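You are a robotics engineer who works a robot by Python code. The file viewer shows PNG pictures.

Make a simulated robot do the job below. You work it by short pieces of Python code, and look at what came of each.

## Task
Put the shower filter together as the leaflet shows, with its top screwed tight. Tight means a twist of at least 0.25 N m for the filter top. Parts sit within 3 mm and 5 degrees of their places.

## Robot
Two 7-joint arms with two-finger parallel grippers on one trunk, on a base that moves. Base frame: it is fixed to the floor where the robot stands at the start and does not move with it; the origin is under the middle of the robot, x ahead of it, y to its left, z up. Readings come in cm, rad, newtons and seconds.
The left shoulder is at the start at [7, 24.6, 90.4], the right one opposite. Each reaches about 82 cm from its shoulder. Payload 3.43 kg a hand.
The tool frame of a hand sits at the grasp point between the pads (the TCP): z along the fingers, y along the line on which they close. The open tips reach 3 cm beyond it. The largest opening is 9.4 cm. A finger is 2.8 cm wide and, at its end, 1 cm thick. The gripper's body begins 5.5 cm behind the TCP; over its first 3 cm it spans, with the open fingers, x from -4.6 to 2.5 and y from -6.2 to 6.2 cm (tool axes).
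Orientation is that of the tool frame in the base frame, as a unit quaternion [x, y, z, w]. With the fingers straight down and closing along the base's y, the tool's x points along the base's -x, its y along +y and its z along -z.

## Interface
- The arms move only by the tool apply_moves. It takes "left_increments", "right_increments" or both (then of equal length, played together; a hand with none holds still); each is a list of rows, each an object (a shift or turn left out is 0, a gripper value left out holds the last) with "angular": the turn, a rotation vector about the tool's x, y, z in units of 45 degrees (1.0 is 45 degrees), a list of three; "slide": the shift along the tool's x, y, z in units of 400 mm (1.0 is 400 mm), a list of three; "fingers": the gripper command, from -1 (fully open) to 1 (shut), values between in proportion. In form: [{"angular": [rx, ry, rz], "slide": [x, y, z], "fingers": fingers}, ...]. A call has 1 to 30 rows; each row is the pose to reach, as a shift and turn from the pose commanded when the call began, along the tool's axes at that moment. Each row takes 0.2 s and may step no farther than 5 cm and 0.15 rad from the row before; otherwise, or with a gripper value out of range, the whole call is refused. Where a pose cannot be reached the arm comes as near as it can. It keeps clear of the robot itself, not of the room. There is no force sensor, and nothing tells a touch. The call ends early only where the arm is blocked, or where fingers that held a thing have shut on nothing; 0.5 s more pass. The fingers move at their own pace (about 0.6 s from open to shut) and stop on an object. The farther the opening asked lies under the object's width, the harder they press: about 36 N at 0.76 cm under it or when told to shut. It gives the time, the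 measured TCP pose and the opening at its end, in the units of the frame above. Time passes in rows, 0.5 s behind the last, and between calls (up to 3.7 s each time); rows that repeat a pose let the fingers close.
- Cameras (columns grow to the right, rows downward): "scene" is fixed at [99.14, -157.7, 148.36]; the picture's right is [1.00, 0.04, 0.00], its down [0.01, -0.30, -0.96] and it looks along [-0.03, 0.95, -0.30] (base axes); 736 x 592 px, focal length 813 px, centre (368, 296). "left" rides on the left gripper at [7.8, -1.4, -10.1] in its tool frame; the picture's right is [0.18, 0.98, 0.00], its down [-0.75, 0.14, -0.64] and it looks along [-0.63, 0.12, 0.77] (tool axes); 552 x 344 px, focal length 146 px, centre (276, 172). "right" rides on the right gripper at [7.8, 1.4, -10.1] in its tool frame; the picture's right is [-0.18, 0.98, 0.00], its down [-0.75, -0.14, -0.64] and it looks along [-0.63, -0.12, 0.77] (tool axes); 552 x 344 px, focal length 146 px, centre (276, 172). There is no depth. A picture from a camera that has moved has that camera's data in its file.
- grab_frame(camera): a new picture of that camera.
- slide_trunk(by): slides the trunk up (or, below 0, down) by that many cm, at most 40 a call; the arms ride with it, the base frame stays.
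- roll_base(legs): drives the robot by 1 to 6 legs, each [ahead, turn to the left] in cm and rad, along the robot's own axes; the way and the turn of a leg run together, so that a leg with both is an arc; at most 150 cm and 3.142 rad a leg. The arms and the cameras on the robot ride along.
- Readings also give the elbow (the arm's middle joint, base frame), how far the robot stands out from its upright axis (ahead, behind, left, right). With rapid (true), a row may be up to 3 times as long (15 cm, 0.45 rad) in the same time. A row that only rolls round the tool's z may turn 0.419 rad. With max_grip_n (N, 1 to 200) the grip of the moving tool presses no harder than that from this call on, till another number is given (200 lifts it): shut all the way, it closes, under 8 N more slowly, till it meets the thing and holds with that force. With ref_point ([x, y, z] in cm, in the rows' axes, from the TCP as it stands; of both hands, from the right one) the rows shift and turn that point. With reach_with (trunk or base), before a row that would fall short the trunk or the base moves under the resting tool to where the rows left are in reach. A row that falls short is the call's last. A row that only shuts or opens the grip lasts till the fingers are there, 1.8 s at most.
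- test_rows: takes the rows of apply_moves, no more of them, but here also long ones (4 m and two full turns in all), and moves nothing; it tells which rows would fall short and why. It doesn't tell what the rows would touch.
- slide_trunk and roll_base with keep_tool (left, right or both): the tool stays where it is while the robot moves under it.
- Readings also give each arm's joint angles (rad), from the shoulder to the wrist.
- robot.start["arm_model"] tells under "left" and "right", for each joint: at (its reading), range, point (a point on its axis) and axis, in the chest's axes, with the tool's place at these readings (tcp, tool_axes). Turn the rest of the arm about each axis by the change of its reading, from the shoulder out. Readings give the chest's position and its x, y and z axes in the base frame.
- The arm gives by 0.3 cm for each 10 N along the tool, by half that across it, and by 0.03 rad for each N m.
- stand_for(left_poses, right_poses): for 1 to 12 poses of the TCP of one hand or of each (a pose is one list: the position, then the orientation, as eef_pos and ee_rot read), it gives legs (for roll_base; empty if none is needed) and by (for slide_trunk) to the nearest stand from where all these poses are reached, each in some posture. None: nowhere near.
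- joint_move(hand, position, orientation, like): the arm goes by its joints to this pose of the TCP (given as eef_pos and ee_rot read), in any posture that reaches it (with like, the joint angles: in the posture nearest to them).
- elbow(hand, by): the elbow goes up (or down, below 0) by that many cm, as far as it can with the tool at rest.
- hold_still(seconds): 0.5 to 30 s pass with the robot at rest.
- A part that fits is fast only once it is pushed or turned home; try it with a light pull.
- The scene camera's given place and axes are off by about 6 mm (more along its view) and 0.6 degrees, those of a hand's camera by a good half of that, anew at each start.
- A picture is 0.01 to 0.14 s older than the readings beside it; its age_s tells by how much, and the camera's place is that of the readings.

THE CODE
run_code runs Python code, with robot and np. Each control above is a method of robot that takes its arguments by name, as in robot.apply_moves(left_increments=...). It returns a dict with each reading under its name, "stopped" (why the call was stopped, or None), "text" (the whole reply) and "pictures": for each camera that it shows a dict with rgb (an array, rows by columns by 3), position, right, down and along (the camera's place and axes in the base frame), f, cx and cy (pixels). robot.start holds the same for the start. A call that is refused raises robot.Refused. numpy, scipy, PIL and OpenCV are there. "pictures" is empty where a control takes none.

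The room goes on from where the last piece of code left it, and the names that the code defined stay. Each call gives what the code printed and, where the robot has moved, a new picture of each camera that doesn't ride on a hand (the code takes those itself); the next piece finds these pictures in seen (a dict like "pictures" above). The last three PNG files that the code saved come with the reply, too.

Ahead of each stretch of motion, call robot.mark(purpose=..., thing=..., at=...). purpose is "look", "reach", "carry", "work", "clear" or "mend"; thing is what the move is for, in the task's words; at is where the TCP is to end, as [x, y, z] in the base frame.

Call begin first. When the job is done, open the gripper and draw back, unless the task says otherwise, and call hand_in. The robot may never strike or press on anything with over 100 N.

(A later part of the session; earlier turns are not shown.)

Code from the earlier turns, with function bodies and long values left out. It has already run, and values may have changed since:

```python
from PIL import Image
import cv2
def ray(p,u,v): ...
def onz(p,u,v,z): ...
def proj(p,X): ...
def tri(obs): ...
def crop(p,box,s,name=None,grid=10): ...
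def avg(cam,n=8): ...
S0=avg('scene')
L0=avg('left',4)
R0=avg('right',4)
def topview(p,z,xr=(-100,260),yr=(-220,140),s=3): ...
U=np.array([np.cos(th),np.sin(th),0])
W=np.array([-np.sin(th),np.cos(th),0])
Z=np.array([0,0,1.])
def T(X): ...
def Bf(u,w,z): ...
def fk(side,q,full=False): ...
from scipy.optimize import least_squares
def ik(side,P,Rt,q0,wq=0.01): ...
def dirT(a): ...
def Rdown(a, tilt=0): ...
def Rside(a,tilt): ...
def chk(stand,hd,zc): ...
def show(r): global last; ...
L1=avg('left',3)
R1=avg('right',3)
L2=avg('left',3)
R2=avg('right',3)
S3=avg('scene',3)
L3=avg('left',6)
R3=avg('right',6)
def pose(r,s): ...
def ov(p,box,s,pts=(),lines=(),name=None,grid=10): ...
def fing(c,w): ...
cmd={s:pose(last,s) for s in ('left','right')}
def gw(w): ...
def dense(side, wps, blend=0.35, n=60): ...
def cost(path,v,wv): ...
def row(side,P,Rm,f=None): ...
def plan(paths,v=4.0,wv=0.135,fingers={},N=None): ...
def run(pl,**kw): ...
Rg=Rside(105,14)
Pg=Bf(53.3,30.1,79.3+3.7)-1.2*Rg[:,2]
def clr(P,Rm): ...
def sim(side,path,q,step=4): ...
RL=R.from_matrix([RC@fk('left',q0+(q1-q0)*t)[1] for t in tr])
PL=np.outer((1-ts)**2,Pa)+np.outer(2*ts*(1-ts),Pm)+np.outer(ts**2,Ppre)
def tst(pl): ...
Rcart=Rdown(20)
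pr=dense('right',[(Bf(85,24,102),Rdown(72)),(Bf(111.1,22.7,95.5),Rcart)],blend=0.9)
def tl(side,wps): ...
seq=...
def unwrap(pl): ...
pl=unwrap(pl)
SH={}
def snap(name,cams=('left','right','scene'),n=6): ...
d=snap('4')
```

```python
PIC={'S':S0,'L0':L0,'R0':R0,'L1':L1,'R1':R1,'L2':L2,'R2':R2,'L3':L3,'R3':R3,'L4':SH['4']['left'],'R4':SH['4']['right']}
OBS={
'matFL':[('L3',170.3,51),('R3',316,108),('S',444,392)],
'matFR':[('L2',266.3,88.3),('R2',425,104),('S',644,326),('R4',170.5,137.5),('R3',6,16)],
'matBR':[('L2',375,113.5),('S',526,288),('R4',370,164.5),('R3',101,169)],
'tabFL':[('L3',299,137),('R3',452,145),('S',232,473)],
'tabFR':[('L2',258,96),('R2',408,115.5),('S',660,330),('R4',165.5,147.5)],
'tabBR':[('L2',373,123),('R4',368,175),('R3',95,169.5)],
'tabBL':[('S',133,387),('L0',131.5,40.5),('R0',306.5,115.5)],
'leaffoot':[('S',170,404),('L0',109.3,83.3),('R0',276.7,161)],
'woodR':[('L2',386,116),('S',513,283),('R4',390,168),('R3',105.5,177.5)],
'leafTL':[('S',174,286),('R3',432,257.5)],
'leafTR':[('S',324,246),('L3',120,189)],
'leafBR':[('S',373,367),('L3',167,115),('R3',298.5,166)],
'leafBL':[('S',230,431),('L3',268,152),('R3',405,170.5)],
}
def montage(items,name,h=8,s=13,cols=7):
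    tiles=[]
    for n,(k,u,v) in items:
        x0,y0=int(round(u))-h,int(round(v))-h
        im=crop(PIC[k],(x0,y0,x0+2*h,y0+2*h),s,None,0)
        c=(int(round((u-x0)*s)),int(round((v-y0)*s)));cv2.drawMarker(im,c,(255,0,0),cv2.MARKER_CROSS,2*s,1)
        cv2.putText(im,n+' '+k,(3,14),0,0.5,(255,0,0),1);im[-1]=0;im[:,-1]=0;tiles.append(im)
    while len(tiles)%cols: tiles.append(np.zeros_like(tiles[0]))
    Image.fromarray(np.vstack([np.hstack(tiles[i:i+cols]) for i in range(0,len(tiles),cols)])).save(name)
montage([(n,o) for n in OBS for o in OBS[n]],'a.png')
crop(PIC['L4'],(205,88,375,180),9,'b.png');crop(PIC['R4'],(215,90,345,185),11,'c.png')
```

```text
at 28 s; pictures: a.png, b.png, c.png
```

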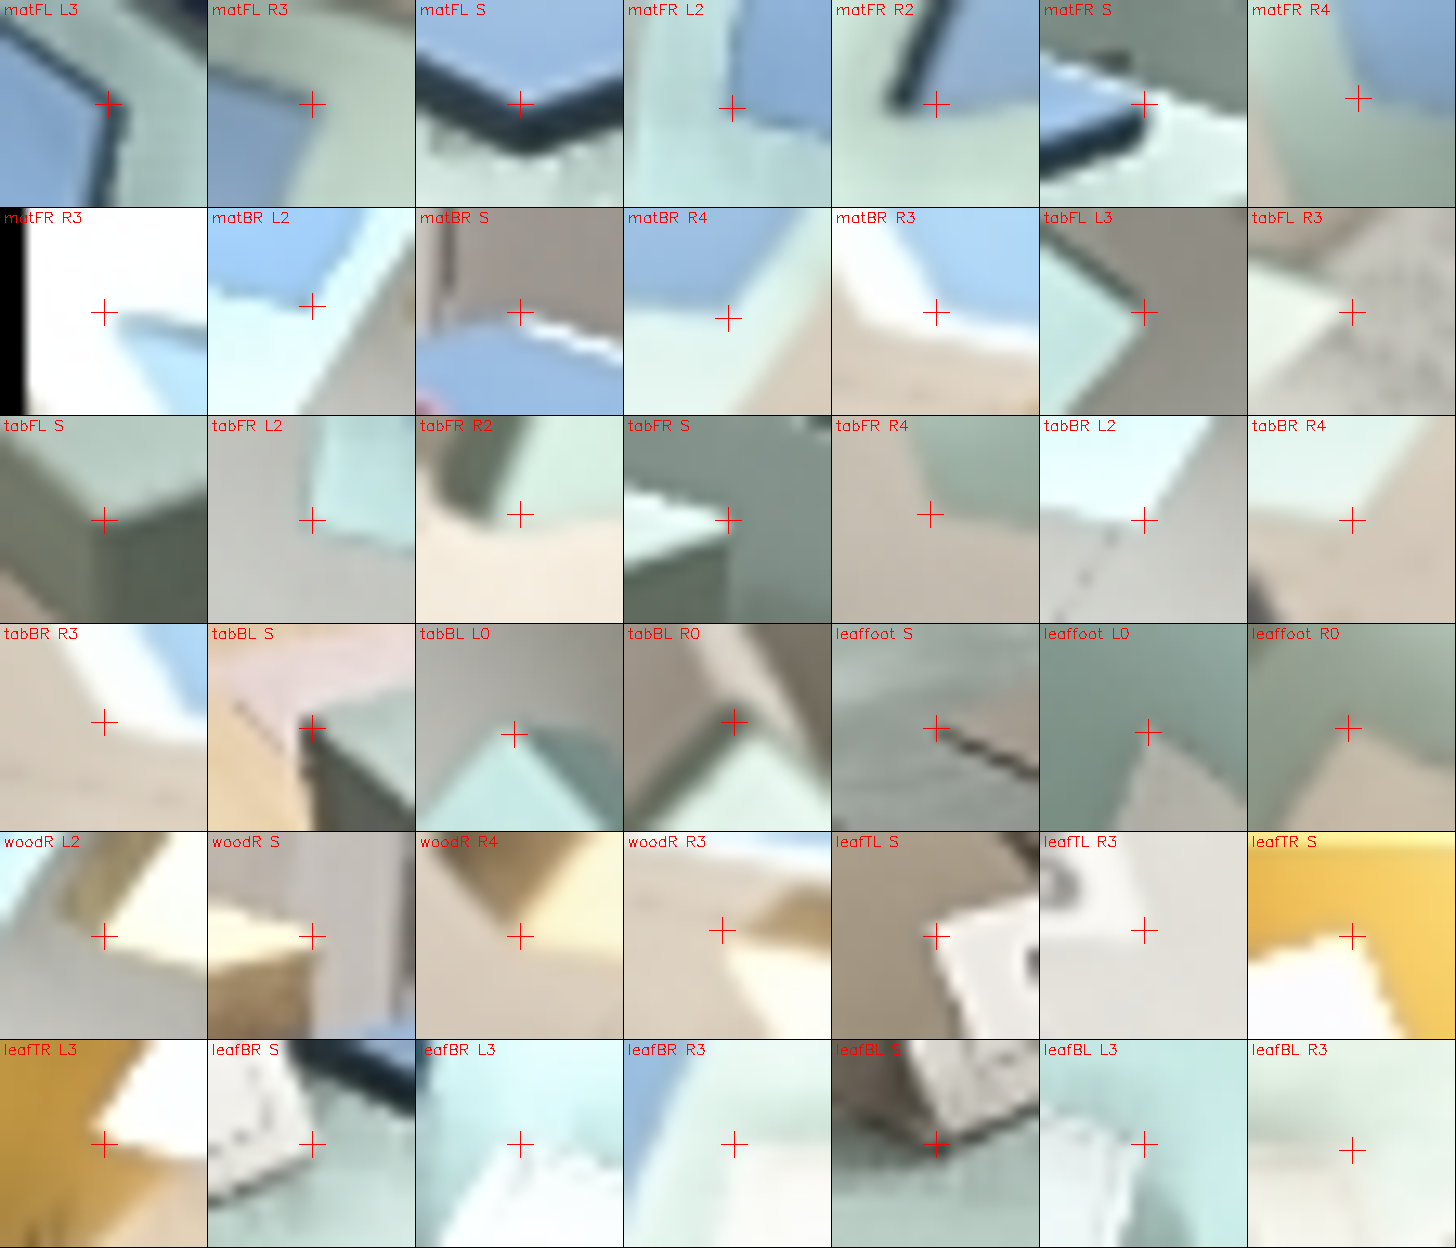

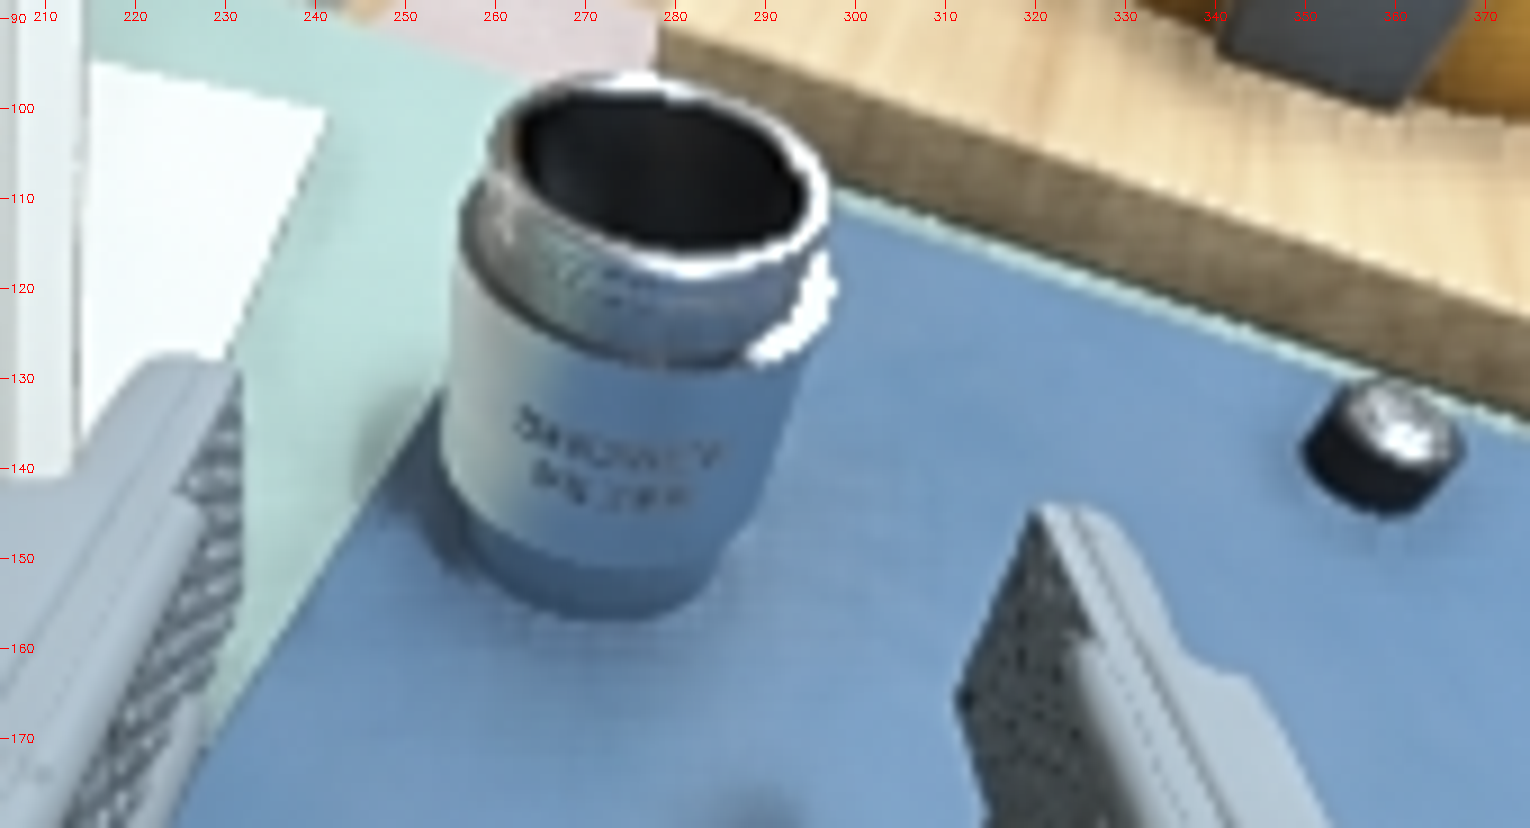

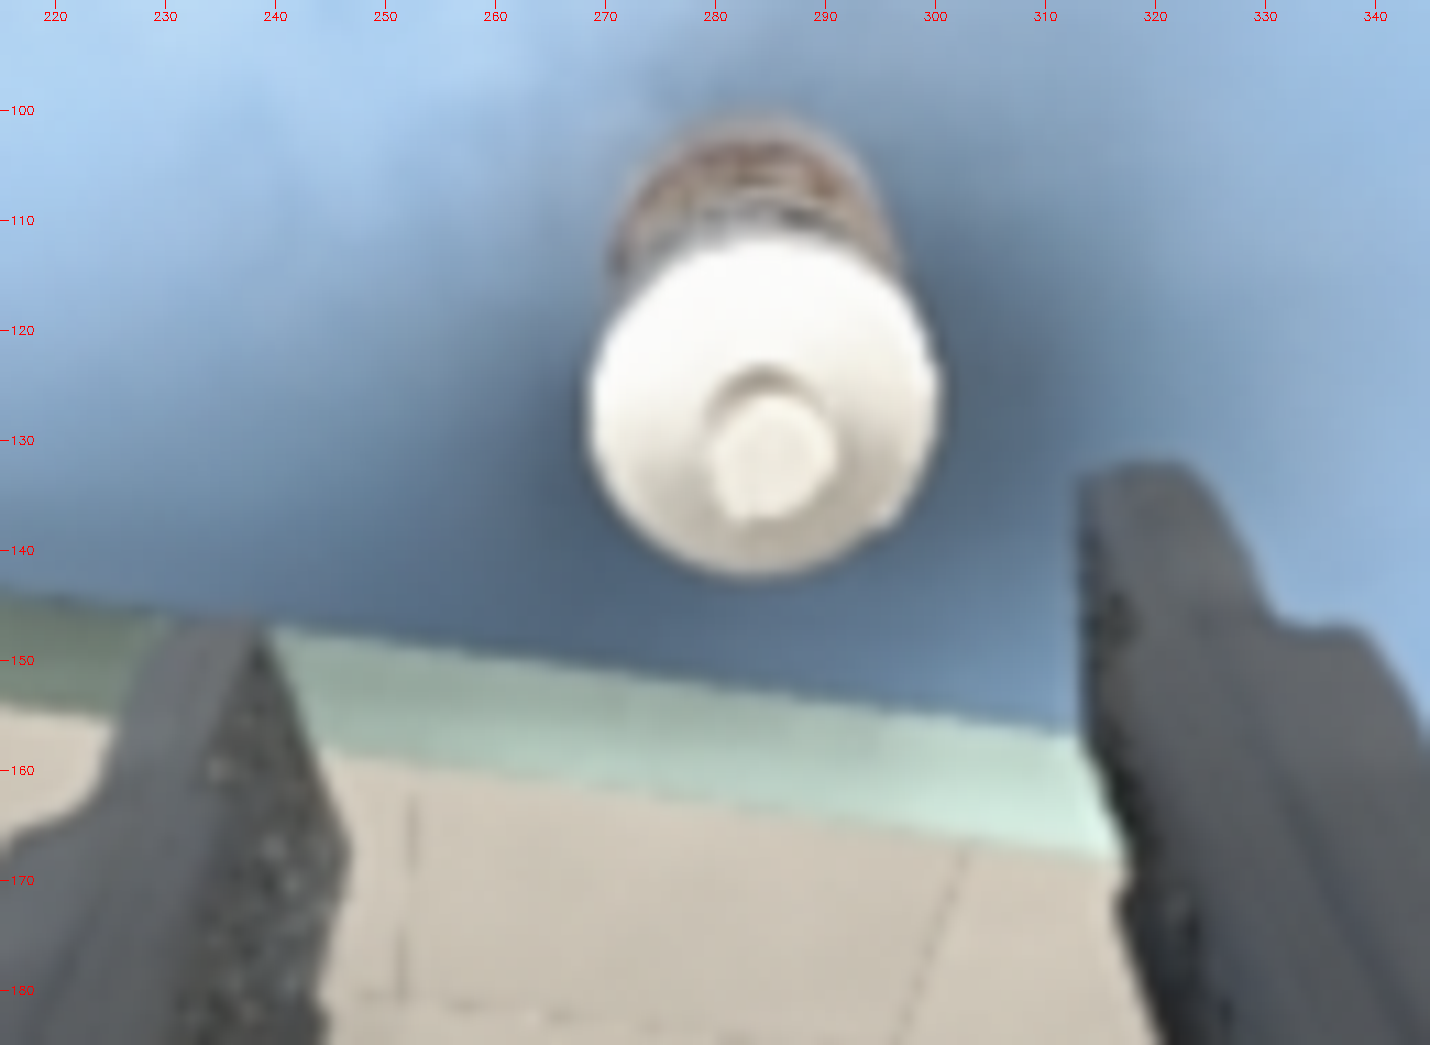

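```python
from scipy.ndimage import map_coordinates, gaussian_filter1d
MT=np.array([U,W,Z])   # base->table rotation; the fit works in the table frame
PAR={};PRI={}
def par(n,v,sig=None):
    PAR[n]=np.atleast_1d(np.array(v,float));PRI[n]=(PAR[n].copy(),np.broadcast_to(np.array(50. if sig is None else sig,float),PAR[n].shape).copy())
def ortho(M): u,_,vt=np.linalg.svd(M);return u@vt
NOM={'left':(np.array([7.8,-1.42,-10.1]),ortho(np.array([[0.184,0.983,0],[-0.754,0.141,-0.641],[-0.630,0.118,0.767]]).T)),
     'right':(np.array([7.8,1.42,-10.1]),ortho(np.array([[-0.184,0.983,0],[-0.754,-0.141,-0.641],[-0.630,-0.118,0.767]]).T))}
for s in NOM: par('cam_'+s,np.zeros(6),[.3]*3+[.006]*3)
par('cam_scene',np.zeros(6),[.8]*3+[.012]*3)
SHOT={}
def picpose(p): return T(p['position']),MT@ortho(np.array([p['right'],p['down'],p['along']]).T)
def addshot(k,side,p,r=None,sig=.06):
    PIC[k]=p;C,Rc=picpose(p)
    if side=='scene': SHOT[k]=(side,*picpose(S0));return
    Rt=Rc@NOM[side][1].T;P=C-Rt@NOM[side][0]
    if r is not None:
        P2,R2_=pose(r,side);P=(P+T(P2))/2;Rt=ortho(Rt+MT@R2_)
    SHOT[k]=(side,P,Rt);par('sh_'+k,np.zeros(6),[sig]*3+[sig/40]*3)
def rv(a): return cv2.Rodrigues(np.asarray(a,float))[0]
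def tool(k):
    side,P,Rt=SHOT[k];d=PAR['sh_'+k];return P+d[:3],rv(d[3:])@Rt
def cam(k):
    side,P,Rt=SHOT[k];d=PAR['cam_'+side]
    if side=='scene': return P+d[:3],Rt@rv(d[3:]),813.3,np.array([368,296.])
    P,Rt=tool(k);return P+Rt@(NOM[side][0]+d[:3]),Rt@NOM[side][1]@rv(d[3:]),146.3,np.array([276,172.])
def pj(k,X):
    C,Rc,f,c=cam(k);Y=(np.atleast_2d(X)-C)@Rc;return c+f*Y[:,:2]/Y[:,2:]
def bp(k,u,v,z):
    C,Rc,f,c=cam(k);d=Rc@np.array([(u-c[0])/f,(v-c[1])/f,1]);return C+d*(z-C[2])/d[2]
def tw(k,X): P,Rt=tool(k);return P+np.atleast_2d(X)@Rt.T
addshot('S','scene',S0)
for k in ('0','2'):
    addshot('L'+k,'left',PIC['L'+k],robot.start if k=='0' else None,.15);addshot('R'+k,'right',PIC['R'+k],robot.start if k=='0' else None,.15)
for k in ('3','4'):
    addshot('L'+k,'left',SH[k]['left'],SH[k]['r']);addshot('R'+k,'right',SH[k]['right'],SH[k]['r'])
RES={}
def ptobs(name,k,fn,uv,sig=.4): RES[name+'@'+k]=dict(k=k,fn=fn,uv=np.array(uv,float).reshape(-1,2),sig=sig,n=None)
def resid(o):
    e=pj(o['k'],o['fn'](o['k']))
    if o['n'] is None: return ((e-o['uv'])/o['sig']).ravel()
    return ((e[o['ok']]-o['uv'])*o['n']).sum(1)/o['sig']*o['w']
def edge(name,k,fn,srch=2.,mode='grad',neff=6,sig=.3,mask=None,thr=5):
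    e=pj(k,fn(k));t=np.gradient(e,axis=0);t/=np.linalg.norm(t,axis=1)[:,None];n=np.stack([t[:,1],-t[:,0]],1)
    ss=np.arange(-srch-1.5,srch+1.51,.1);Q=e[:,None]+ss[None,:,None]*n[:,None]-.5
    img=PIC[k]['rgb'].astype(float);pr=np.stack([map_coordinates(img[...,c],[Q[...,1],Q[...,0]],order=3,mode='nearest') for c in range(3)],-1)
    if mode=='red': g=gaussian_filter1d(pr[...,0]-pr[...,1]*.5-pr[...,2]*.5,5,axis=1);g=g-g.min(1,keepdims=True)
    elif mode=='dark': g=-gaussian_filter1d(pr.mean(-1),4,axis=1);g=g-g.min(1,keepdims=True)
    else: g=np.linalg.norm(gaussian_filter1d(pr,4,axis=1,order=1),axis=-1)*10
    g=g[:,15:-15];s2=ss[15:-15];i=g.argmax(1);ok=(i>0)&(i<len(s2)-1)&(g.max(1)>thr)&(e[:,0]>3)&(e[:,1]>3)&(e[:,0]<img.shape[1]-3)
    if mask is not None: ok&=mask(e)
    m=e+s2[i][:,None]*n
    RES[name+'@'+k]=dict(k=k,fn=fn,uv=m[ok],n=n[ok],ok=ok,sig=sig,w=np.full(ok.sum(),np.sqrt(min(1,neff/max(1,ok.sum())))),neff=neff,args=dict(mode=mode,neff=neff,sig=sig,mask=mask,thr=thr),name=name)
EXTRA={}
def solve(free=None,obs=None,it=2):
    free=free or list(PAR);os_=[RES[o] for o in (obs or RES)];idx=np.cumsum([0]+[len(PAR[n]) for n in free])
    def f(x):
        for j,n in enumerate(free): PAR[n]=x[idx[j]:idx[j+1]].copy()
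        return np.concatenate([resid(o) for o in os_]+[(PAR[n]-PRI[n][0])/PRI[n][1] for n in free]+[np.atleast_1d(g()) for g in EXTRA.values()])
    for _ in range(it):
        s=least_squares(f,np.concatenate([PAR[n] for n in free]),max_nfev=6,x_scale='jac');f(s.x)
        for o in os_:
            if o['n'] is not None and len(o['w']):
                e=resid(o)/o['w'];o['w']=np.sqrt(min(1,o['neff']/len(e)))/np.sqrt(1+(e/1.5)**2)
    sd=np.sqrt(np.diag(np.linalg.inv(s.jac.T@s.jac)));return {n:sd[idx[j]:idx[j+1]] for j,n in enumerate(free)}
def remeasure(keys=None,srch=1.2):
    for key in (keys or list(RES)):
        o=RES[key]
        if o['n'] is not None: edge(o['name'],o['k'],o['fn'],srch,**o['args'])
def report(keys=None):
    for key in (keys or RES):
        o=RES[key];e=resid(o)*o['sig']
        if o['n'] is None: print(key,e.round(1),end='; ')
        elif len(e): e=e/o['w'];print(key,'n%d m%.2f s%.2f'%(len(e),np.median(e),e.std()),end='; ')
    print()
def view(k,box,s,name=None,extra=()):
    os_=[o for o in RES.values() if o['k']==k]
    return ov(PIC[k],box,s,pts=[p for o in os_ for p in o['uv']],lines=[pj(k,o['fn'](k)) for o in os_ if o['n'] is not None]+[pj(k,x) for x in extra],name=name)
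OBS={
'matFL':[('L3',169.9,51.5),('R3',316.9,108.1),('S',444,392.1)],
'matFR':[('L2',266.0,88.6),('R2',423.0,104.6),('S',643.8,326),('R4',170.2,137.5),('R3',6.5,16.6)],
'matBR':[('L2',375,113.9),('S',525.3,288.2),('R4',370,164.0),('R3',100.8,168.9)],
'tabFL':[('L3',298.9,137.7),('R3',452,144.7),('S',231.8,473.4)],
'tabFR':[('L2',257.6,96.6),('R2',405.6,116.6),('S',660.2,330.4),('R4',165.5,147.4)],
'tabBR':[('L2',372.9,123.4),('R4',367.9,175.2),('R3',95,169.8)],
'tabBL':[('S',132.8,386.1),('L0',131.4,39.8),('R0',307.3,116.2)],
'leaffoot':[('S',169.7,404),('L0',109.4,83.0),('R0',276.8,160.6)],
'woodR':[('L2',385.8,116.4),('S',513.3,283.5),('R4',389.3,168.2),('R3',105.2,177.6)],
'leafTL':[('S',173.3,285.4),('R3',432.3,258.2)],
'leafTR':[('S',324.2,245.6),('L3',118.7,188.6)],
'leafBR':[('S',373.1,367.7),('L3',165.9,114.6),('R3',298.3,165.8)],
}
for n,os_ in OBS.items():
    par(n,T(tri([(PIC[k],u,v) for k,u,v in os_])[0]))
    for k,u,v in os_: ptobs(n,k,(lambda k,n=n:PAR[n]),(u,v))
par('zm',79.3)
EXTRA['flat']=lambda:np.array([PAR[n][2]-PAR['zm'][0] for n in('matFL','matFR','matBR')]+[PAR[n][2]-PAR['tabFL'][2] for n in('tabFR','tabBR','tabBL')])/.02
par('tip',[1.38,0,3.0],[.05,.04,.05]);par('scr',[2.3,2.2,4.0,-6.3],[.2,1,1,1])
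def tips(w): return lambda k:tw(k,[[sx*PAR['tip'][0],sy*(w/2+PAR['tip'][1]),PAR['tip'][2]] for sy in(-1,1) for sx in(1,-1)])
ptobs('tips','L3',tips(9.4),[(225.8,127.6),(227,153),(324.3,145),(315.5,166)],.5)
ptobs('tips','L4',tips(8.4),[(231.6,128.6),(232,153.5),(319.7,143.9),(310.7,165.3)])
ptobs('tips','R3',tips(9.4),[(227,147.8),(236.3,168.5),(326.2,131),(325.2,155.3)])
ptobs('tips','R4',tips(7.0),[(239,146),(246.9,167),(313,133),(313.2,157.5)])
def scr(k): x,a,b,z=PAR['scr'];return tw(k,[[x,y,z] for y in(-b,-a,a,b)])
ptobs('scr','L4',scr,[(184.6,205.9),(231.8,211.2),(333.0,221.8),(370.0,225.7)],.3)
ptobs('scr','R4',scr,[(181,231.9),(218.8,228.4),(321.8,217.9),(369.7,213.1)],.3)
def circ(c,r,a0=0,a1=360,n=48,k=None):
    # with k: angles count from the direction toward that camera
    a=np.radians(np.linspace(a0,a1,n))
    if k is not None: d=cam(k)[0]-c;a=a+np.arctan2(d[1],d[0])
    return np.array(c)+r*np.stack([np.cos(a),np.sin(a),0*a],1)
par('ring',[*bp('R4',383.5,116,79.5)[:2],2.75])
ringf=lambda k:circ([*PAR['ring'][:2],PAR['zm'][0]+.15],PAR['ring'][2])
import time;t0=time.time();sd=solve(it=1);print(time.time()-t0)
PAR['ring'][:2]=bp('R4',383.5,116.5,PAR['zm'][0]+.15)[:2]
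for k in('R4','R3','L2','S'): edge('ring',k,ringf,2.5,'red')
sd=solve(it=1);remeasure();sd=solve(it=1);report()
for n in PAR: print(n,PAR[n],sd[n])
```

```text
0.5808234214782715
matFL@L3 [-0.1 -0. ]; matFL@R3 [0.2 0.3]; matFL@S [0.2 0.2]; matFR@L2 [ 0.1 -0.2]; matFR@R2 [ 0.3 -0. ]; matFR@S [ 0.3 -0.5]; matFR@R4 [ 0.3 -0.3]; matFR@R3 [-0.1 -0.2]; matBR@L2 [-0.3 -0.3]; matBR@S [-0.7 -0.2]; matBR@R4 [-0.4  0.4]; matBR@R3 [0.1 0.1]; tabFL@L3 [-0.3  0.2]; tabFL@R3 [-0.  -0.5]; tabFL@S [-0.2 -0.1]; tabFR@L2 [ 0. -0.]; tabFR@R2 [-0.2 -0. ]; tabFR@S [-0.1 -0. ]; tabFR@R4 [ 0.1 -0. ]; tabBR@L2 [-0.2  0.2]; tabBR@R4 [-0.1  0.1]; tabBR@R3 [0.4 0.1]; tabBL@S [-0.3 -0.1]; tabBL@L0 [-0.3  0.2]; tabBL@R0 [0.4 0.2]; leaffoot@S [ 0.1 -0.2]; leaffoot@L0 [ 0.2 -0.1]; leaffoot@R0 [-0.4 -0. ]; woodR@L2 [-0.   0.1]; woodR@S [ 0.2 -0.1]; woodR@R4 [-0.2 -0.2]; woodR@R3 [0.2 0.6]; leafTL@S [0.  0.1]; leafTL@R3 [-0.   0.2]; leafTR@S [0.1 0.1]; leafTR@L3 [0.  0.1]; leafBR@S [ 0.1 -0.1]; leafBR@L3 [ 0.3 -0.1]; leafBR@R3 [-0.1  0.2]; tips@L3 [ 0.3  0.3 -0.1 -0.4  0.4 -0.2 -0.3  0. ]; tips@L4 [ 0.1  0.3 -0.1 -0.1  0.2  0.1  0.1  0.1]; tips@R3 [ 0.1 -0.2  0.3  0.2 -0.1 -0.1  0.1  0.2]; tips@R4 [-0.2 -0.4  0.2  0.1 -0.3  0.2  0.1 -0.2]; scr@L4 [ 0.   0.1 -0.1 -0.2 -0.1 -0.   0.   0. ]; scr@R4 [-0.   0.3  0.  -0.1  0.  -0.1 -0.1 -0.1]; ring@R4 n48 m0.14 s0.08; ring@R3 n48 m-0.01 s0.24; ring@L2 n48 m-0.01 s0.11; ring@S n46 m-0.02 s0.40; 
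cam_left [-0.299  0.111  0.305  0.001  0.001  0.002] [0.06  0.027 0.089 0.002 0.002 0.001]
cam_right [-0.187 -0.146  0.5    0.007  0.003 -0.002] [0.061 0.024 0.088 0.002 0.001 0.001]
cam_scene [ 0.023 -0.466  1.248 -0.004 -0.008 -0.003] [0.297 0.383 0.305 0.001 0.002 0.001]
sh_L0 [-0.047 -0.095  0.052 -0.002  0.002  0.001] [0.133 0.137 0.142 0.003 0.003 0.003]
sh_R0 [ 0.07  -0.002  0.057  0.    -0.001 -0.002] [0.127 0.133 0.142 0.004 0.003 0.004]
sh_L2 [-0.035 -0.012 -0.017 -0.001  0.002 -0.003] [0.126 0.124 0.122 0.002 0.003 0.003]
sh_R2 [-0.052  0.044  0.031  0.002  0.001  0.001] [0.13  0.136 0.139 0.003 0.003 0.003]
sh_L3 [-0.003  0.01  -0.001  0.     0.    -0.   ] [0.058 0.057 0.058 0.001 0.001 0.001]
sh_R3 [-0.007 -0.017  0.028 -0.    -0.     0.001] [0.056 0.055 0.051 0.001 0.001 0.001]
sh_L4 [ 0. -0. -0. -0. -0. -0.] [0.06  0.06  0.06  0.001 0.001 0.001]
sh_R4 [ 0.02   0.02  -0.053  0.     0.    -0.001] [0.056 0.056 0.05  0.001 0.001 0.001]
matFL [49.68   2.203 79.038] [0.094 0.102 0.129]
matFR [119.285   3.363  79.034] [0.094 0.084 0.128]
matBR [118.834  44.93   79.039] [0.13  0.138 0.13 ]
tabFL [-0.812  0.344 77.721] [0.13  0.136 0.131]
tabFR [122.722   0.804  77.723] [0.105 0.098 0.131]
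tabBR [122.75   47.586  77.723] [0.144 0.155 0.132]
tabBL [-1.047 46.79  77.715] [0.127 0.152 0.132]
leaffoot [ 1.523 32.544 78.14 ] [0.13  0.166 0.153]
woodR [118.847  49.516  79.363] [0.166 0.208 0.19 ]
leafTL [  2.539  28.514 104.358] [0.134 0.167 0.151]
leafTR [ 43.587  38.155 104.361] [0.239 0.441 0.221]
leafBR [46.91  23.556 78.124] [0.114 0.166 0.176]
zm [79.039] [0.129]
tip [1.337 0.044 2.983] [0.014 0.027 0.049]
scr [ 2.403  2.123  3.875 -6.355] [0.064 0.029 0.052 0.081]
ring [108.987  41.391   2.712] [0.092 0.102 0.019]
at 28 s; pictures: none, as the robot has not moved
```

```python
def sil(c,r,z0,z1,side,k,n=16):
    d=cam(k)[0][:2]-np.array(c[:2]);a=np.arctan2(d[1],d[0])+side*np.arccos(r/np.linalg.norm(d))
    return np.stack([np.full(n,c[0]+r*np.cos(a)),np.full(n,c[1]+r*np.sin(a)),c[2]+np.linspace(z0,z1,n)],1)
def onmat(n): return lambda k:np.array([*PAR[n][:2],PAR['zm'][0]])
par('body',bp('L4',278.3,106.5,86.25)[:2]);print(PAR['body'])
par('bd',[2.27,2.6,2.9,2.4,7.2,5.9,1.5],.5)  # bore, neck, barrel, foot radii; top, shoulder, step heights
def bodycurves(c):
    B=lambda i:PAR['bd'][i]
    return dict(bore=lambda k:circ(c(k)+B(4)*Z,B(0)),shoulder=lambda k:circ(c(k)+B(5)*Z,B(2),-75,75,24,k),foot=lambda k:circ(c(k),B(3),-55,55,20,k),step=lambda k:circ(c(k)+B(6)*Z,B(2),-75,10,16,k),
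      sL=lambda k:sil(c(k),B(2),2,5.3,-1,k),sR=lambda k:sil(c(k),B(2),2,5.3,1,k),rim=lambda k:circ(c(k)+B(4)*Z,B(1),90,270,24,k))
bc=bodycurves(onmat('body'))
par('cart',bp('R4',284,126.5,85.4)[:2]);print(PAR['cart'])
par('cd',[2.15,6.4,0.75,7.8],.5)
def cartcurves(c):
    D=lambda i:PAR['cd'][i]
    return dict(top=lambda k:circ(c(k)+D(1)*Z,D(0),75,285,36,k),bot=lambda k:circ(c(k),D(0),-65,65,20,k),sL=lambda k:sil(c(k),D(0),1.3,6,-1,k),sR=lambda k:sil(c(k),D(0),1.3,6,1,k),spig=lambda k:circ(c(k)+D(3)*Z,D(2),90,270,12,k))
cc=cartcurves(onmat('cart'))
a=view('L4',(240,88,315,165),10,extra=[f('L4') for f in bc.values()]);b=view('S',(357,313,397,357),16,extra=[f('S') for f in bc.values()])
def hcat(ims,name):
    h=max(i.shape[0] for i in ims);Image.fromarray(np.hstack([np.pad(i,((0,h-i.shape[0]),(0,4),(0,0))) for i in ims])).save(name)
hcat([a,b],'a.png')
hcat([view('R4',(258,95,310,148),13,extra=[f('R4') for f in cc.values()]),view('S',(548,278,580,318),16,extra=[f('S') for f in cc.values()]),view('R3',(60,108,112,145),10,extra=[f('R3') for f in cc.values()])],'b.png')
```

```text
[53.069 30.816]
[111.077  23.665]
at 28 s; pictures: a.png, b.png
```

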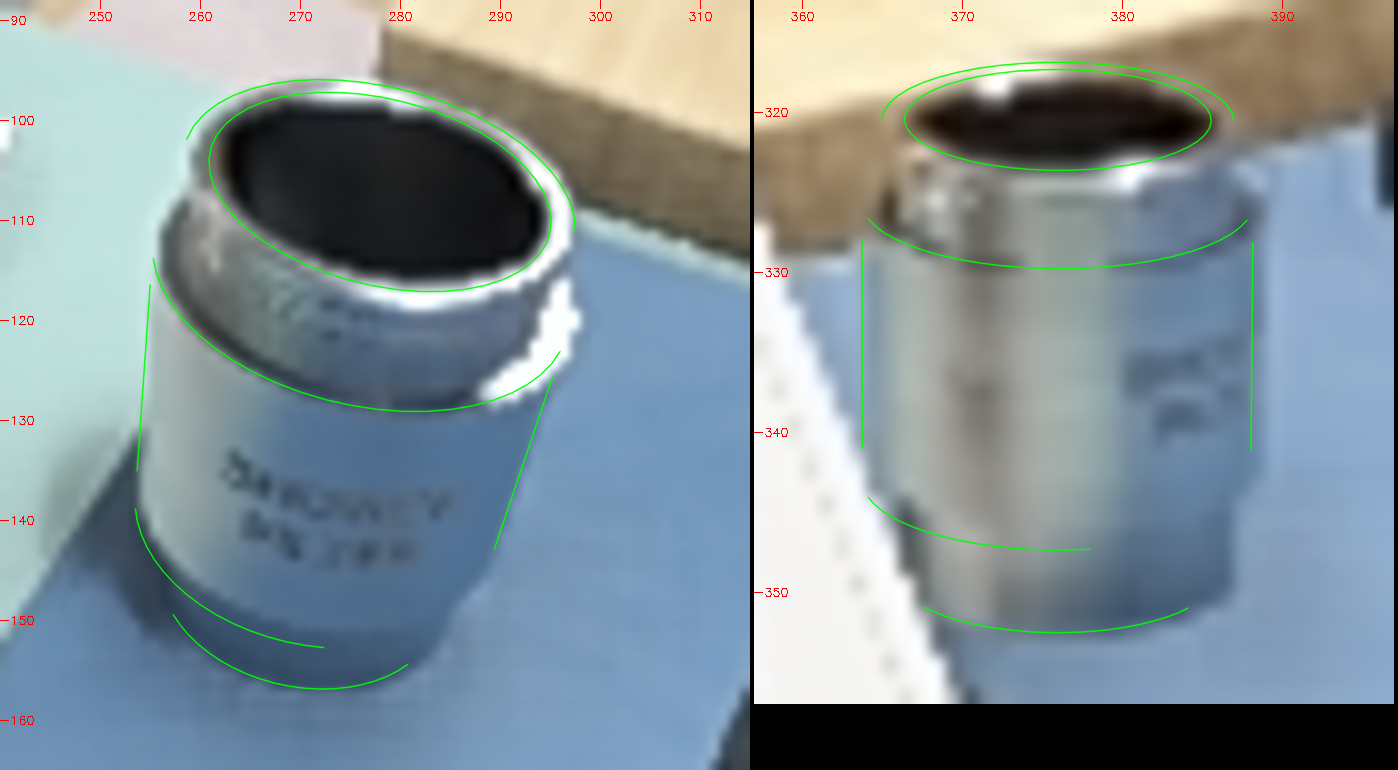

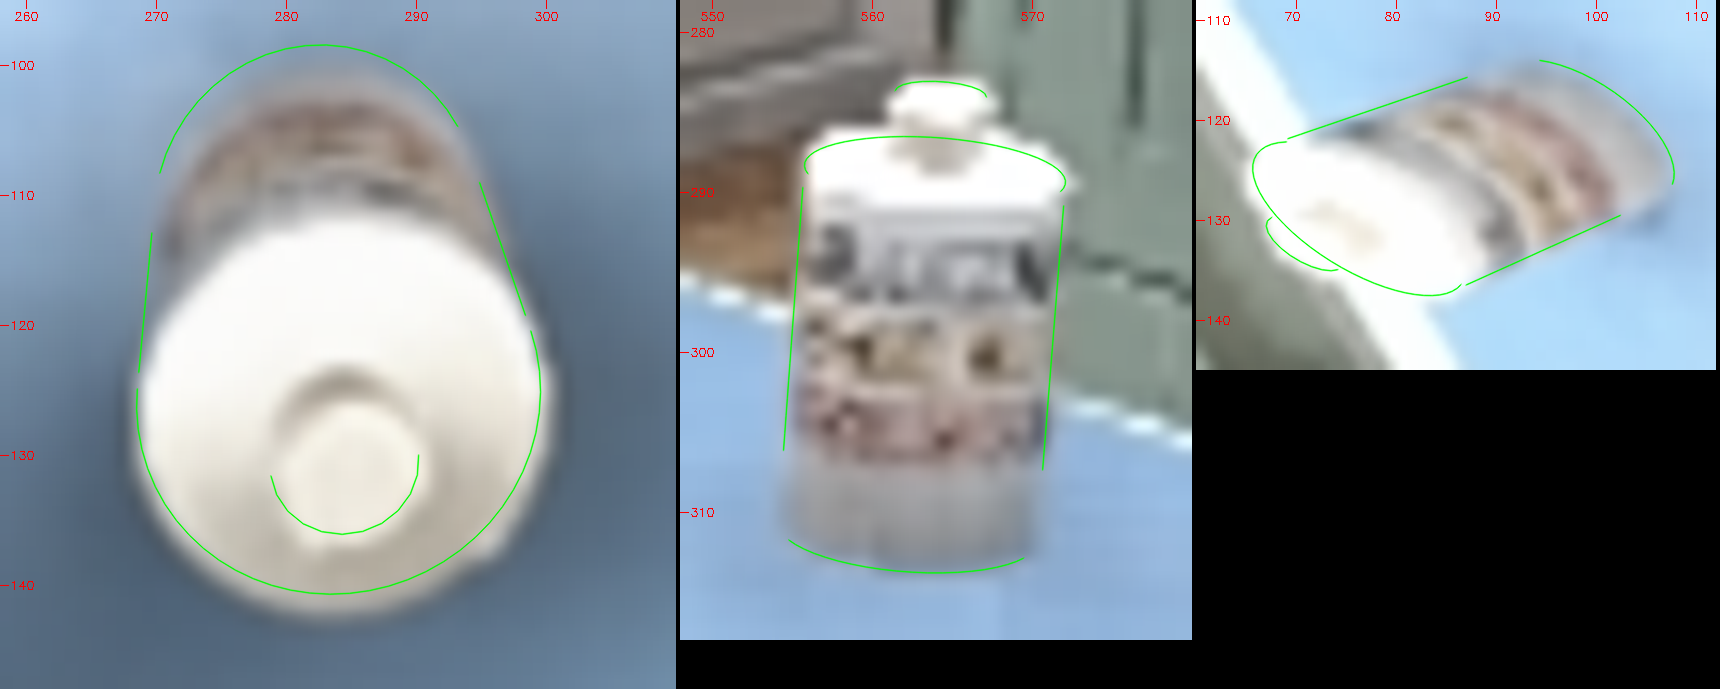

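```python
PAR['cart']+=[.15,.05]
def biased(n,k,mk):
    par('b_'+n+k,0,.06);return lambda kk:mk(kk,PAR['b_'+n+k][0])
def boref(c,k): return biased('bore',k,lambda kk,b:circ(c(kk)+PAR['bd'][4]*Z,PAR['bd'][0]-.07+b))
for k in('L4','S','R3','L3'): edge('bore',k,boref(onmat('body'),k),1.5)
for n in('shoulder','foot','step','sL','sR','rim'): edge('body'+n,'L4',bc[n],1.5,neff=3)
for n in('foot','sL','sR'): edge('body'+n,'S',bc[n],1.2,neff=3)
edge('bodyfoot','R3',bc['foot'],1.2,neff=2)
edge('carttop','R4',biased('ct','R4',lambda k,b:circ(onmat('cart')(k)+PAR['cd'][1]*Z,PAR['cd'][0]+.03+b,75,285,36,k)),2)
for k in('S','R3'):
    for n in('bot','sL','sR'): edge('cart'+n,k,cc[n],1.5,neff=3)
def seg(a,b,s0,s1): return lambda k:PAR[a]+np.outer(np.linspace(s0,s1,40),PAR[b]-PAR[a])
par('matBL',PAR['matFL']+PAR['matBR']-PAR['matFR'])
EXTRA['rect']=lambda:(PAR['matBL']-(PAR['matFL']+PAR['matBR']-PAR['matFR']))/.02
edge('matleft','L4',seg('matFL','matBL',.55,.66),1.5,neff=3)
edge('matright','R4',seg('matFR','matBR',.4,.7),1.5,neff=3);edge('matback','R4',seg('matBR','matBL',.02,.35),1.5,neff=4);edge('matfront','R4',seg('matFR','matFL',.02,.35),1.5,neff=4)
par('cap',[*bp('L4',360.3,135.3,80.5)[:2]]);par('kd',[1.38,1.4],.3)
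def capcurves(c):
    D=lambda i:PAR['kd'][i]
    return dict(bot=lambda k:circ(c(k),D(0),-85,85,20,k),sL=lambda k:sil(c(k),D(0),.1,1.1,-1,k,6),sR=lambda k:sil(c(k),D(0),.1,1.1,1,k,6),top=lambda k:circ(c(k)+D(1)*Z,D(0),90,270,20,k))
kc=capcurves(onmat('cap'))
for k in('L4','S'):
    for n in('bot','sL','sR'): edge('cap'+n,k,kc[n],2,neff=2)
sd=solve(it=1);remeasure();sd=solve();report([k for k in RES if RES[k]['n'] is not None])
for n in('cam_left','cam_right','sh_L4','sh_R4','zm','body','bd','cart','cd','cap','kd','ring','tip'): print(n,PAR[n],sd[n])
hcat([view('L4',(240,88,375,165),8),view('S',(357,313,412,357),12)],'a.png')
```

```text
ring@R4 n48 m0.09 s0.10; ring@R3 n48 m-0.09 s0.27; ring@L2 n48 m0.02 s0.09; ring@S n45 m-0.01 s0.42; bore@L4 n43 m-0.02 s0.26; bore@S n48 m-0.12 s0.35; bore@R3 n48 m-0.14 s0.25; bore@L3 n48 m-0.00 s0.19; bodyshoulder@L4 n24 m-0.07 s0.25; bodyfoot@L4 n19 m0.03 s0.12; bodystep@L4 n16 m-0.04 s0.11; bodysL@L4 n15 m0.11 s0.41; bodysR@L4 n15 m-0.18 s0.20; bodyrim@L4 n12 m-0.02 s0.53; bodyfoot@S n19 m0.04 s0.14; bodysL@S n13 m-0.20 s0.41; bodysR@S n16 m0.21 s0.12; bodyfoot@R3 n20 m-0.06 s0.10; carttop@R4 n36 m0.00 s0.14; cartbot@S n20 m0.19 s0.17; cartsL@S n14 m0.07 s0.29; cartsR@S n14 m-0.09 s0.47; cartbot@R3 n20 m-0.10 s0.13; cartsL@R3 n16 m-0.14 s0.32; cartsR@R3 n12 m0.09 s0.24; matleft@L4 n40 m-0.11 s0.07; matright@R4 n38 m0.12 s0.15; matback@R4 n39 m0.08 s0.13; matfront@R4 n28 m0.01 s0.11; capbot@L4 n20 m-0.06 s0.10; capsL@L4 n6 m-0.12 s0.08; capsR@L4 n6 m0.11 s0.05; capbot@S n20 m0.05 s0.13; capsL@S n6 m0.18 s0.08; capsR@S n6 m-0.05 s0.07; 
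cam_left [-0.252  0.098  0.258 -0.001  0.001  0.001] [0.049 0.024 0.072 0.002 0.001 0.001]
cam_right [-0.144 -0.139  0.449  0.006  0.003 -0.002] [0.05  0.022 0.07  0.002 0.001 0.001]
sh_L4 [ 0.009 -0.026 -0.01  -0.    -0.    -0.   ] [0.049 0.055 0.053 0.001 0.001 0.001]
sh_R4 [ 0.018  0.019 -0.058 -0.    -0.    -0.   ] [0.054 0.054 0.047 0.001 0.001 0.001]
zm [79.135] [0.091]
body [53.131 30.799] [0.047 0.089]
bd [2.184 2.487 2.923 2.601 7.083 5.779 1.716] [0.038 0.04  0.02  0.063 0.05  0.067 0.081]
cart [111.158  23.722] [0.097 0.068]
cd [2.121 6.6   0.75  7.8  ] [0.024 0.198 0.5   0.5  ]
cap [68.608 40.637] [0.086 0.132]
kd [1.44 1.4 ] [0.025 0.3  ]
ring [108.963  41.342   2.712] [0.081 0.091 0.019]
tip [1.342 0.057 2.962] [0.014 0.024 0.044]
at 28 s; pictures: a.png
```

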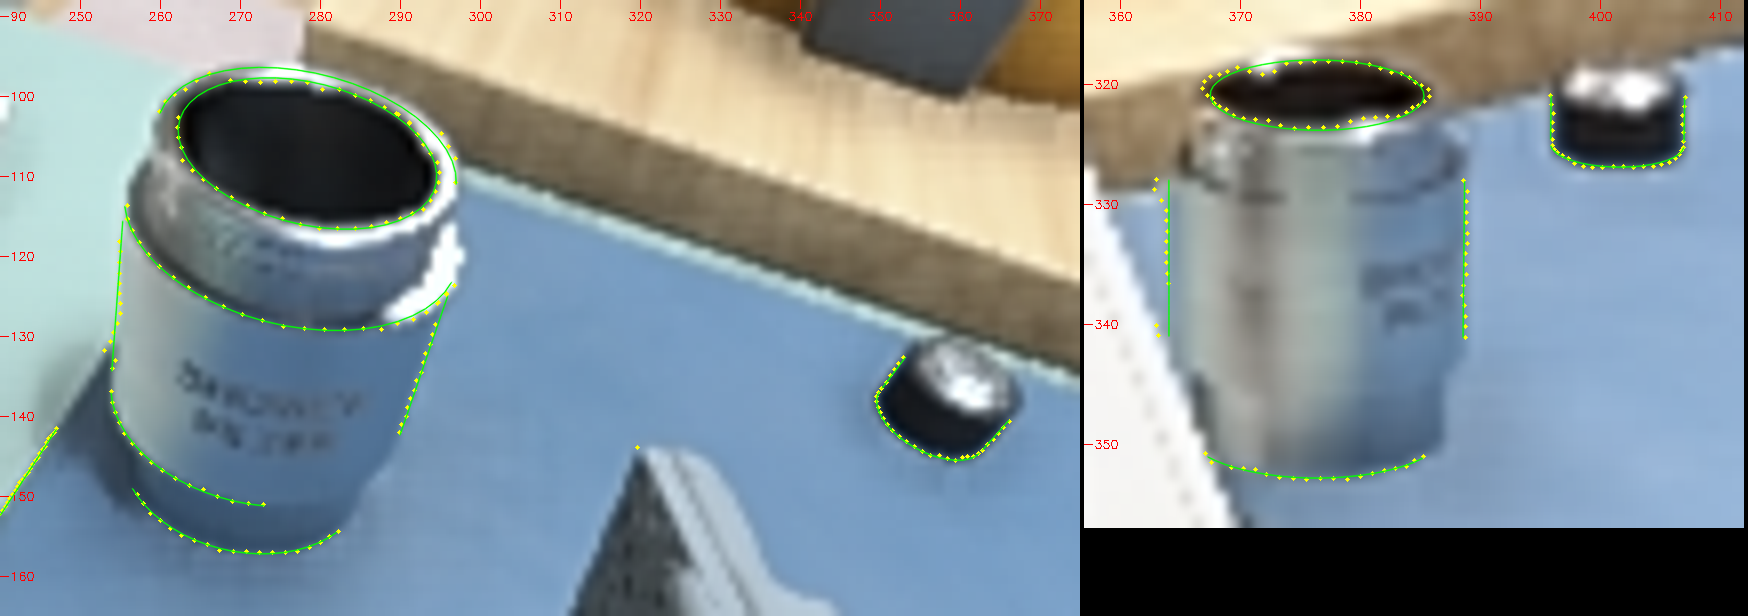

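```python
OFF={}
def setoff(side,k): OFF[side]=T(cmd[side][0])-tool(k)[0];print('offset',side,OFF[side])
def G(side,p): return Bf(*(np.array(p)+OFF[side]))
setoff('left','L4');setoff('right','R4')
zm=PAR['zm'][0]
pgl=np.array([*PAR['body'],zm+3.55])-1.2*MT@Rg[:,2]
pgr=np.array([*PAR['cart'],zm+6.6+0.15+3.0])
pl=plan({'left':dense('left',[(G('left',pgl-5.5*MT@Rg[:,2]),Rg),(G('left',pgl),Rg)]),'right':dense('right',[(G('right',pgr+[0,0,3]),Rcart),(G('right',pgr),Rcart)])},v=1.8,fingers={'left':gw(8.4),'right':gw(3.6)})
def addrow(pl,f,n=1):
    for s,v in f.items():
        for _ in range(n): pl[0][s+'_increments'].append(dict(pl[0][s+'_increments'][-1],fingers=float(v)))
    return pl
addrow(pl,{'left':gw(8.4),'right':gw(3.6)});addrow(pl,{'left':1,'right':1});tst(pl)
robot.mark(purpose='reach',thing='filter body (left hand) and cartridge (right hand)',at=list(Bf(*pgl)))
r=run(pl)
d=snap('5');hcat([crop(d['left'],(200,30,360,210),5),crop(d['right'],(210,90,350,215),7)],'a.png')
```

```text
offset left [ 0.114 -0.061  0.162]
offset right [ 0.13   0.099 -0.006]
{'left_increments': 10, 'right_increments': 10} every row is in reach
t 31.5 stopped None
 chest T [ 74.581 -33.    100.54 ] hd 116.35 odo [150.06, -12.9, 2.708] out [69.3, 27.2, 31.1, 64.0]
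  left [53.641 29.763 83.17 ] w 5.93 q [1.953, -0.208, 0.7, 1.384, 0.169, 1.086, 2.035] elb [ 44. -10. 109.]
  right [111.28   23.958  89.05 ] w 1.48 q [1.977, 1.836, 1.457, 1.778, 0.635, 2.375, -2.414] elb [121.  -7.  98.]
  err left [0.094 0.149 0.033] [ 0.002  0.003 -0.001]
  err right [-0.007  0.136  0.172] [-0.002  0.003 -0.002]
at 32 s; pictures: scene, a.png
```

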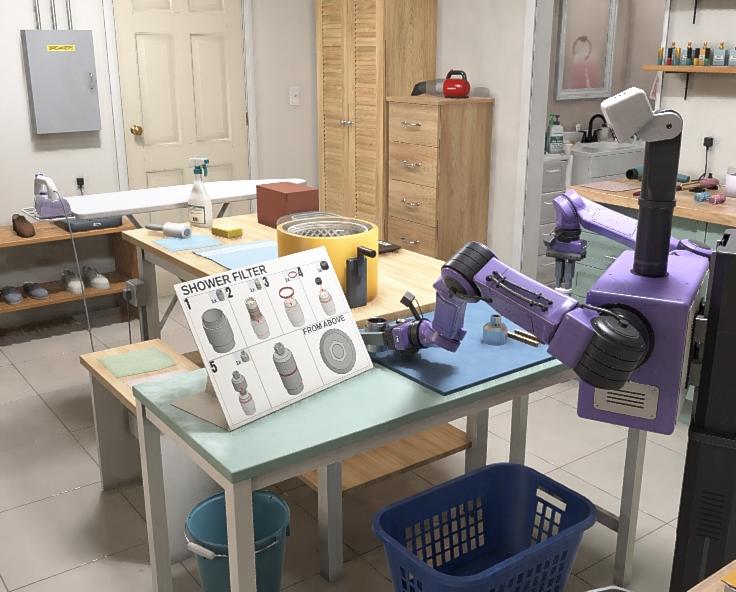

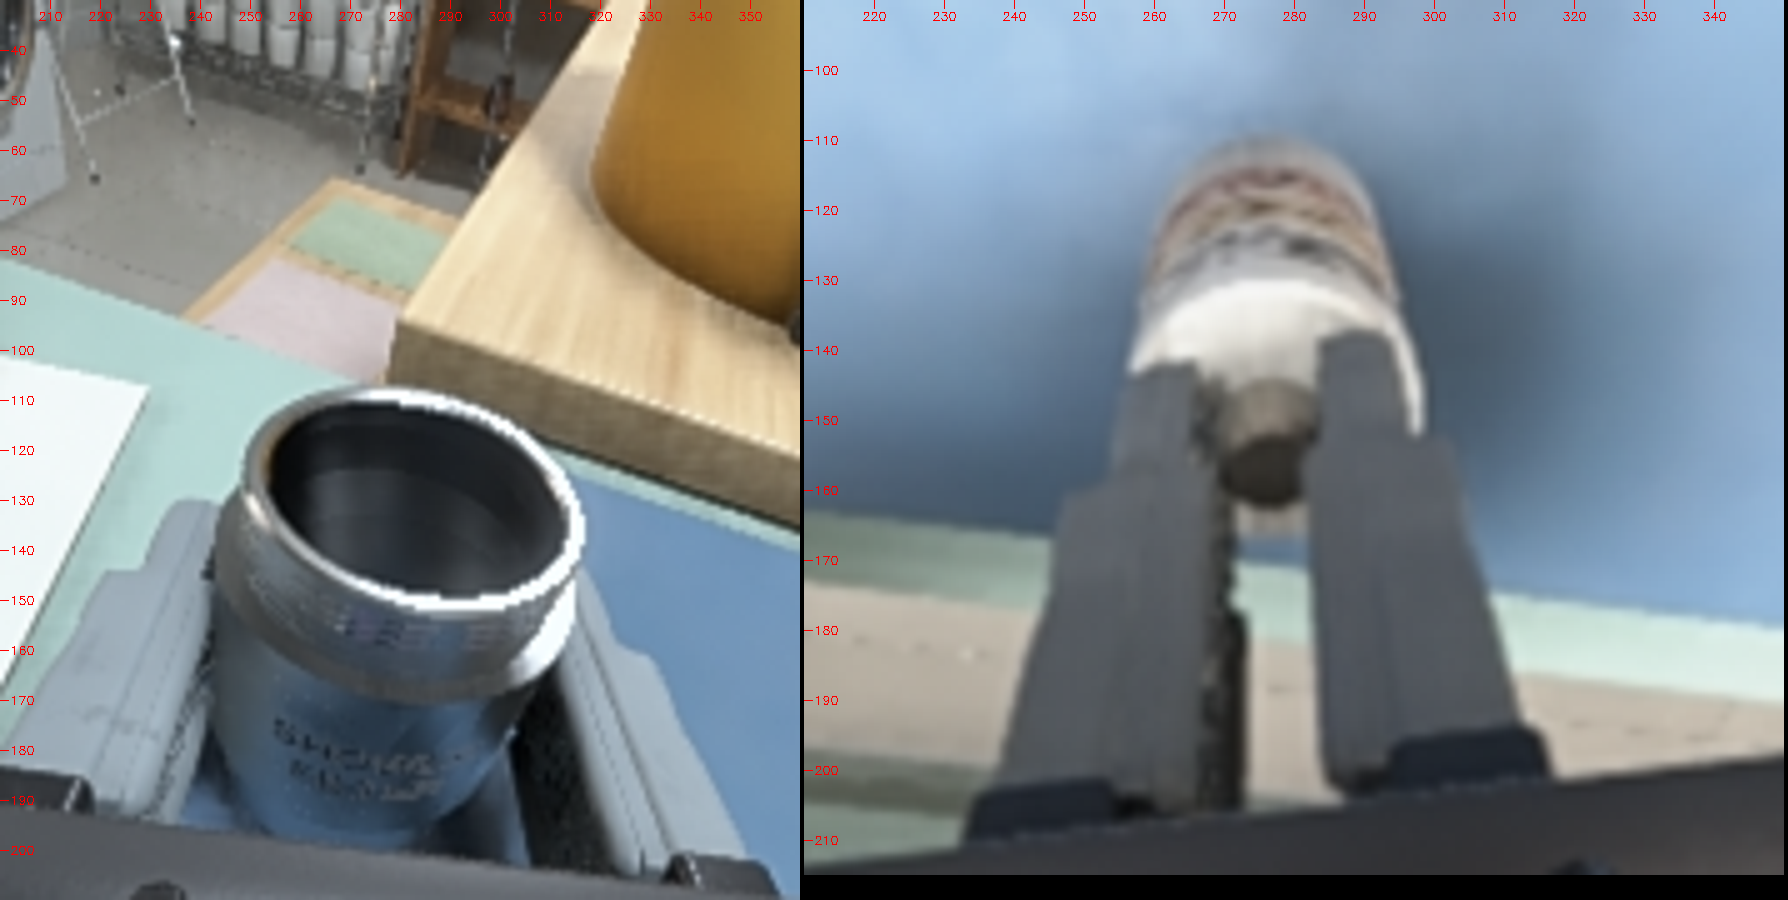

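```python
addshot('L5','left',SH['5']['left'],SH['5']['r']);addshot('R5','right',SH['5']['right'],SH['5']['r'])
WP=np.array([63.,22.]);RLw=Rside(97,14);Rw=Rdown(100)
pwl=np.array([*WP,zm+3.55-0.03])-1.2*MT@RLw[:,2]
pwr=np.array([*WP,zm+7.1+1.0+9.75])
pathL=dense('left',[(G('left',pgl+[0.3,-0.3,1.5]),Rg),(G('left',pwl+[0,0,1.5]),RLw),(G('left',pwl),RLw)],blend=.7)
pathR=dense('right',[(G('right',pgr+[-1,0.5,5]),Rdown(22)),(G('right',[92,27,99]),Rdown(52)),(G('right',pwr+[2,.3,2]),Rdown(98)),(G('right',pwr),Rw)],blend=.49)
pl=plan({'right':pathR},v=3.8,fingers={'right':1});n=len(pl[0]['right_increments'])
p2=plan({'left':pathL},v=2.2,fingers={'left':1});addrow(p2,{'left':1},n-len(p2[0]['left_increments']))
pl=({**pl[0],**p2[0]},{**pl[1],**p2[1]});tst(pl)
if 'every' in robot.test_rows(**pl[0])['text']:
    robot.mark(purpose='carry',thing='filter body to the clear mat, cartridge into the body',at=list(Bf(*(pwr-[0,0,7]))))
    r=run(pl)
    d=snap('6');hcat([crop(d['left'],(200,0,360,210),5),crop(d['right'],(210,70,350,215),7)],'a.png');crop(d['scene'],(400,260,500,380),8,'b.png')
```

```text
{'right_increments': 16, 'left_increments': 16} every row is in reach
t 33.2 stopped stopped in row 6 (right hand): the held thing left the tool; the commanded pose is now the measured one
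 chest T [ 74.62  -32.968 100.47 ] hd 116.34 odo [150.06, -12.9, 2.708] out [60.8, 27.2, 31.0, 59.0]
  left [60.774 23.327 84.53 ] w 5.93 q [2.072, -0.204, 0.81, 1.67, 0.099, 1.264, 2.007] elb [ 45. -11. 112.]
  right [97.02 26.05 97.47] w 0.01 q [1.939, 1.45, 1.63, 1.742, 0.618, 2.613, -2.637] elb [116.   2. 103.]
time_s: 33.2
left_eef_pos: [104.13, 22.77, 84.53]
left_ee_rot: [0.283, 0.736, 0.222, -0.574]
left_grip_width: 5.93
left_joint angles: [2.072, -0.204, 0.81, 1.67, 0.099, 1.264, 2.007]
left_elbow: [113.56, -13.9, 111.8]
right_eef_pos: [130.76, 47.51, 97.47]
right_ee_rot: [-0.661, 0.751, 0.001, -0.001]
right_grip_width: 0.01
right_joint angles: [1.939, 1.45, 1.63, 1.742, 0.618, 2.613, -2.637]
right_elbow: [160.79, 40.88, 102.96]
left joints allow a turn about the tool's z of: [0.524, -2.443]
right joints allow a turn about the tool's z of: [5.76, -0.349]
trunk travel left (down, up): [-58.4, 25.6]
robot x, y, heading: [150.06, -12.9, 2.708]
stands out: [60.8, 27.2, 31.0, 59.0]
chest position: [150.07, -12.59, 100.47]
chest axes: [[-0.9059, 0.4236, -0.0001], [-0.4236, -0.9059, 0.0006], [0.0002, 0.0006, 1.0]]
stopped in row 6 (right hand): the held thing left the tool; the commanded pose is now the measured one
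  err left [-2.482  2.543  1.423] [ 0.038 -0.001 -0.011]
  err right [33.891  3.951  0.492] [-0.003 -0.001  0.975]
at 33 s; pictures: scene, a.png, b.png
```

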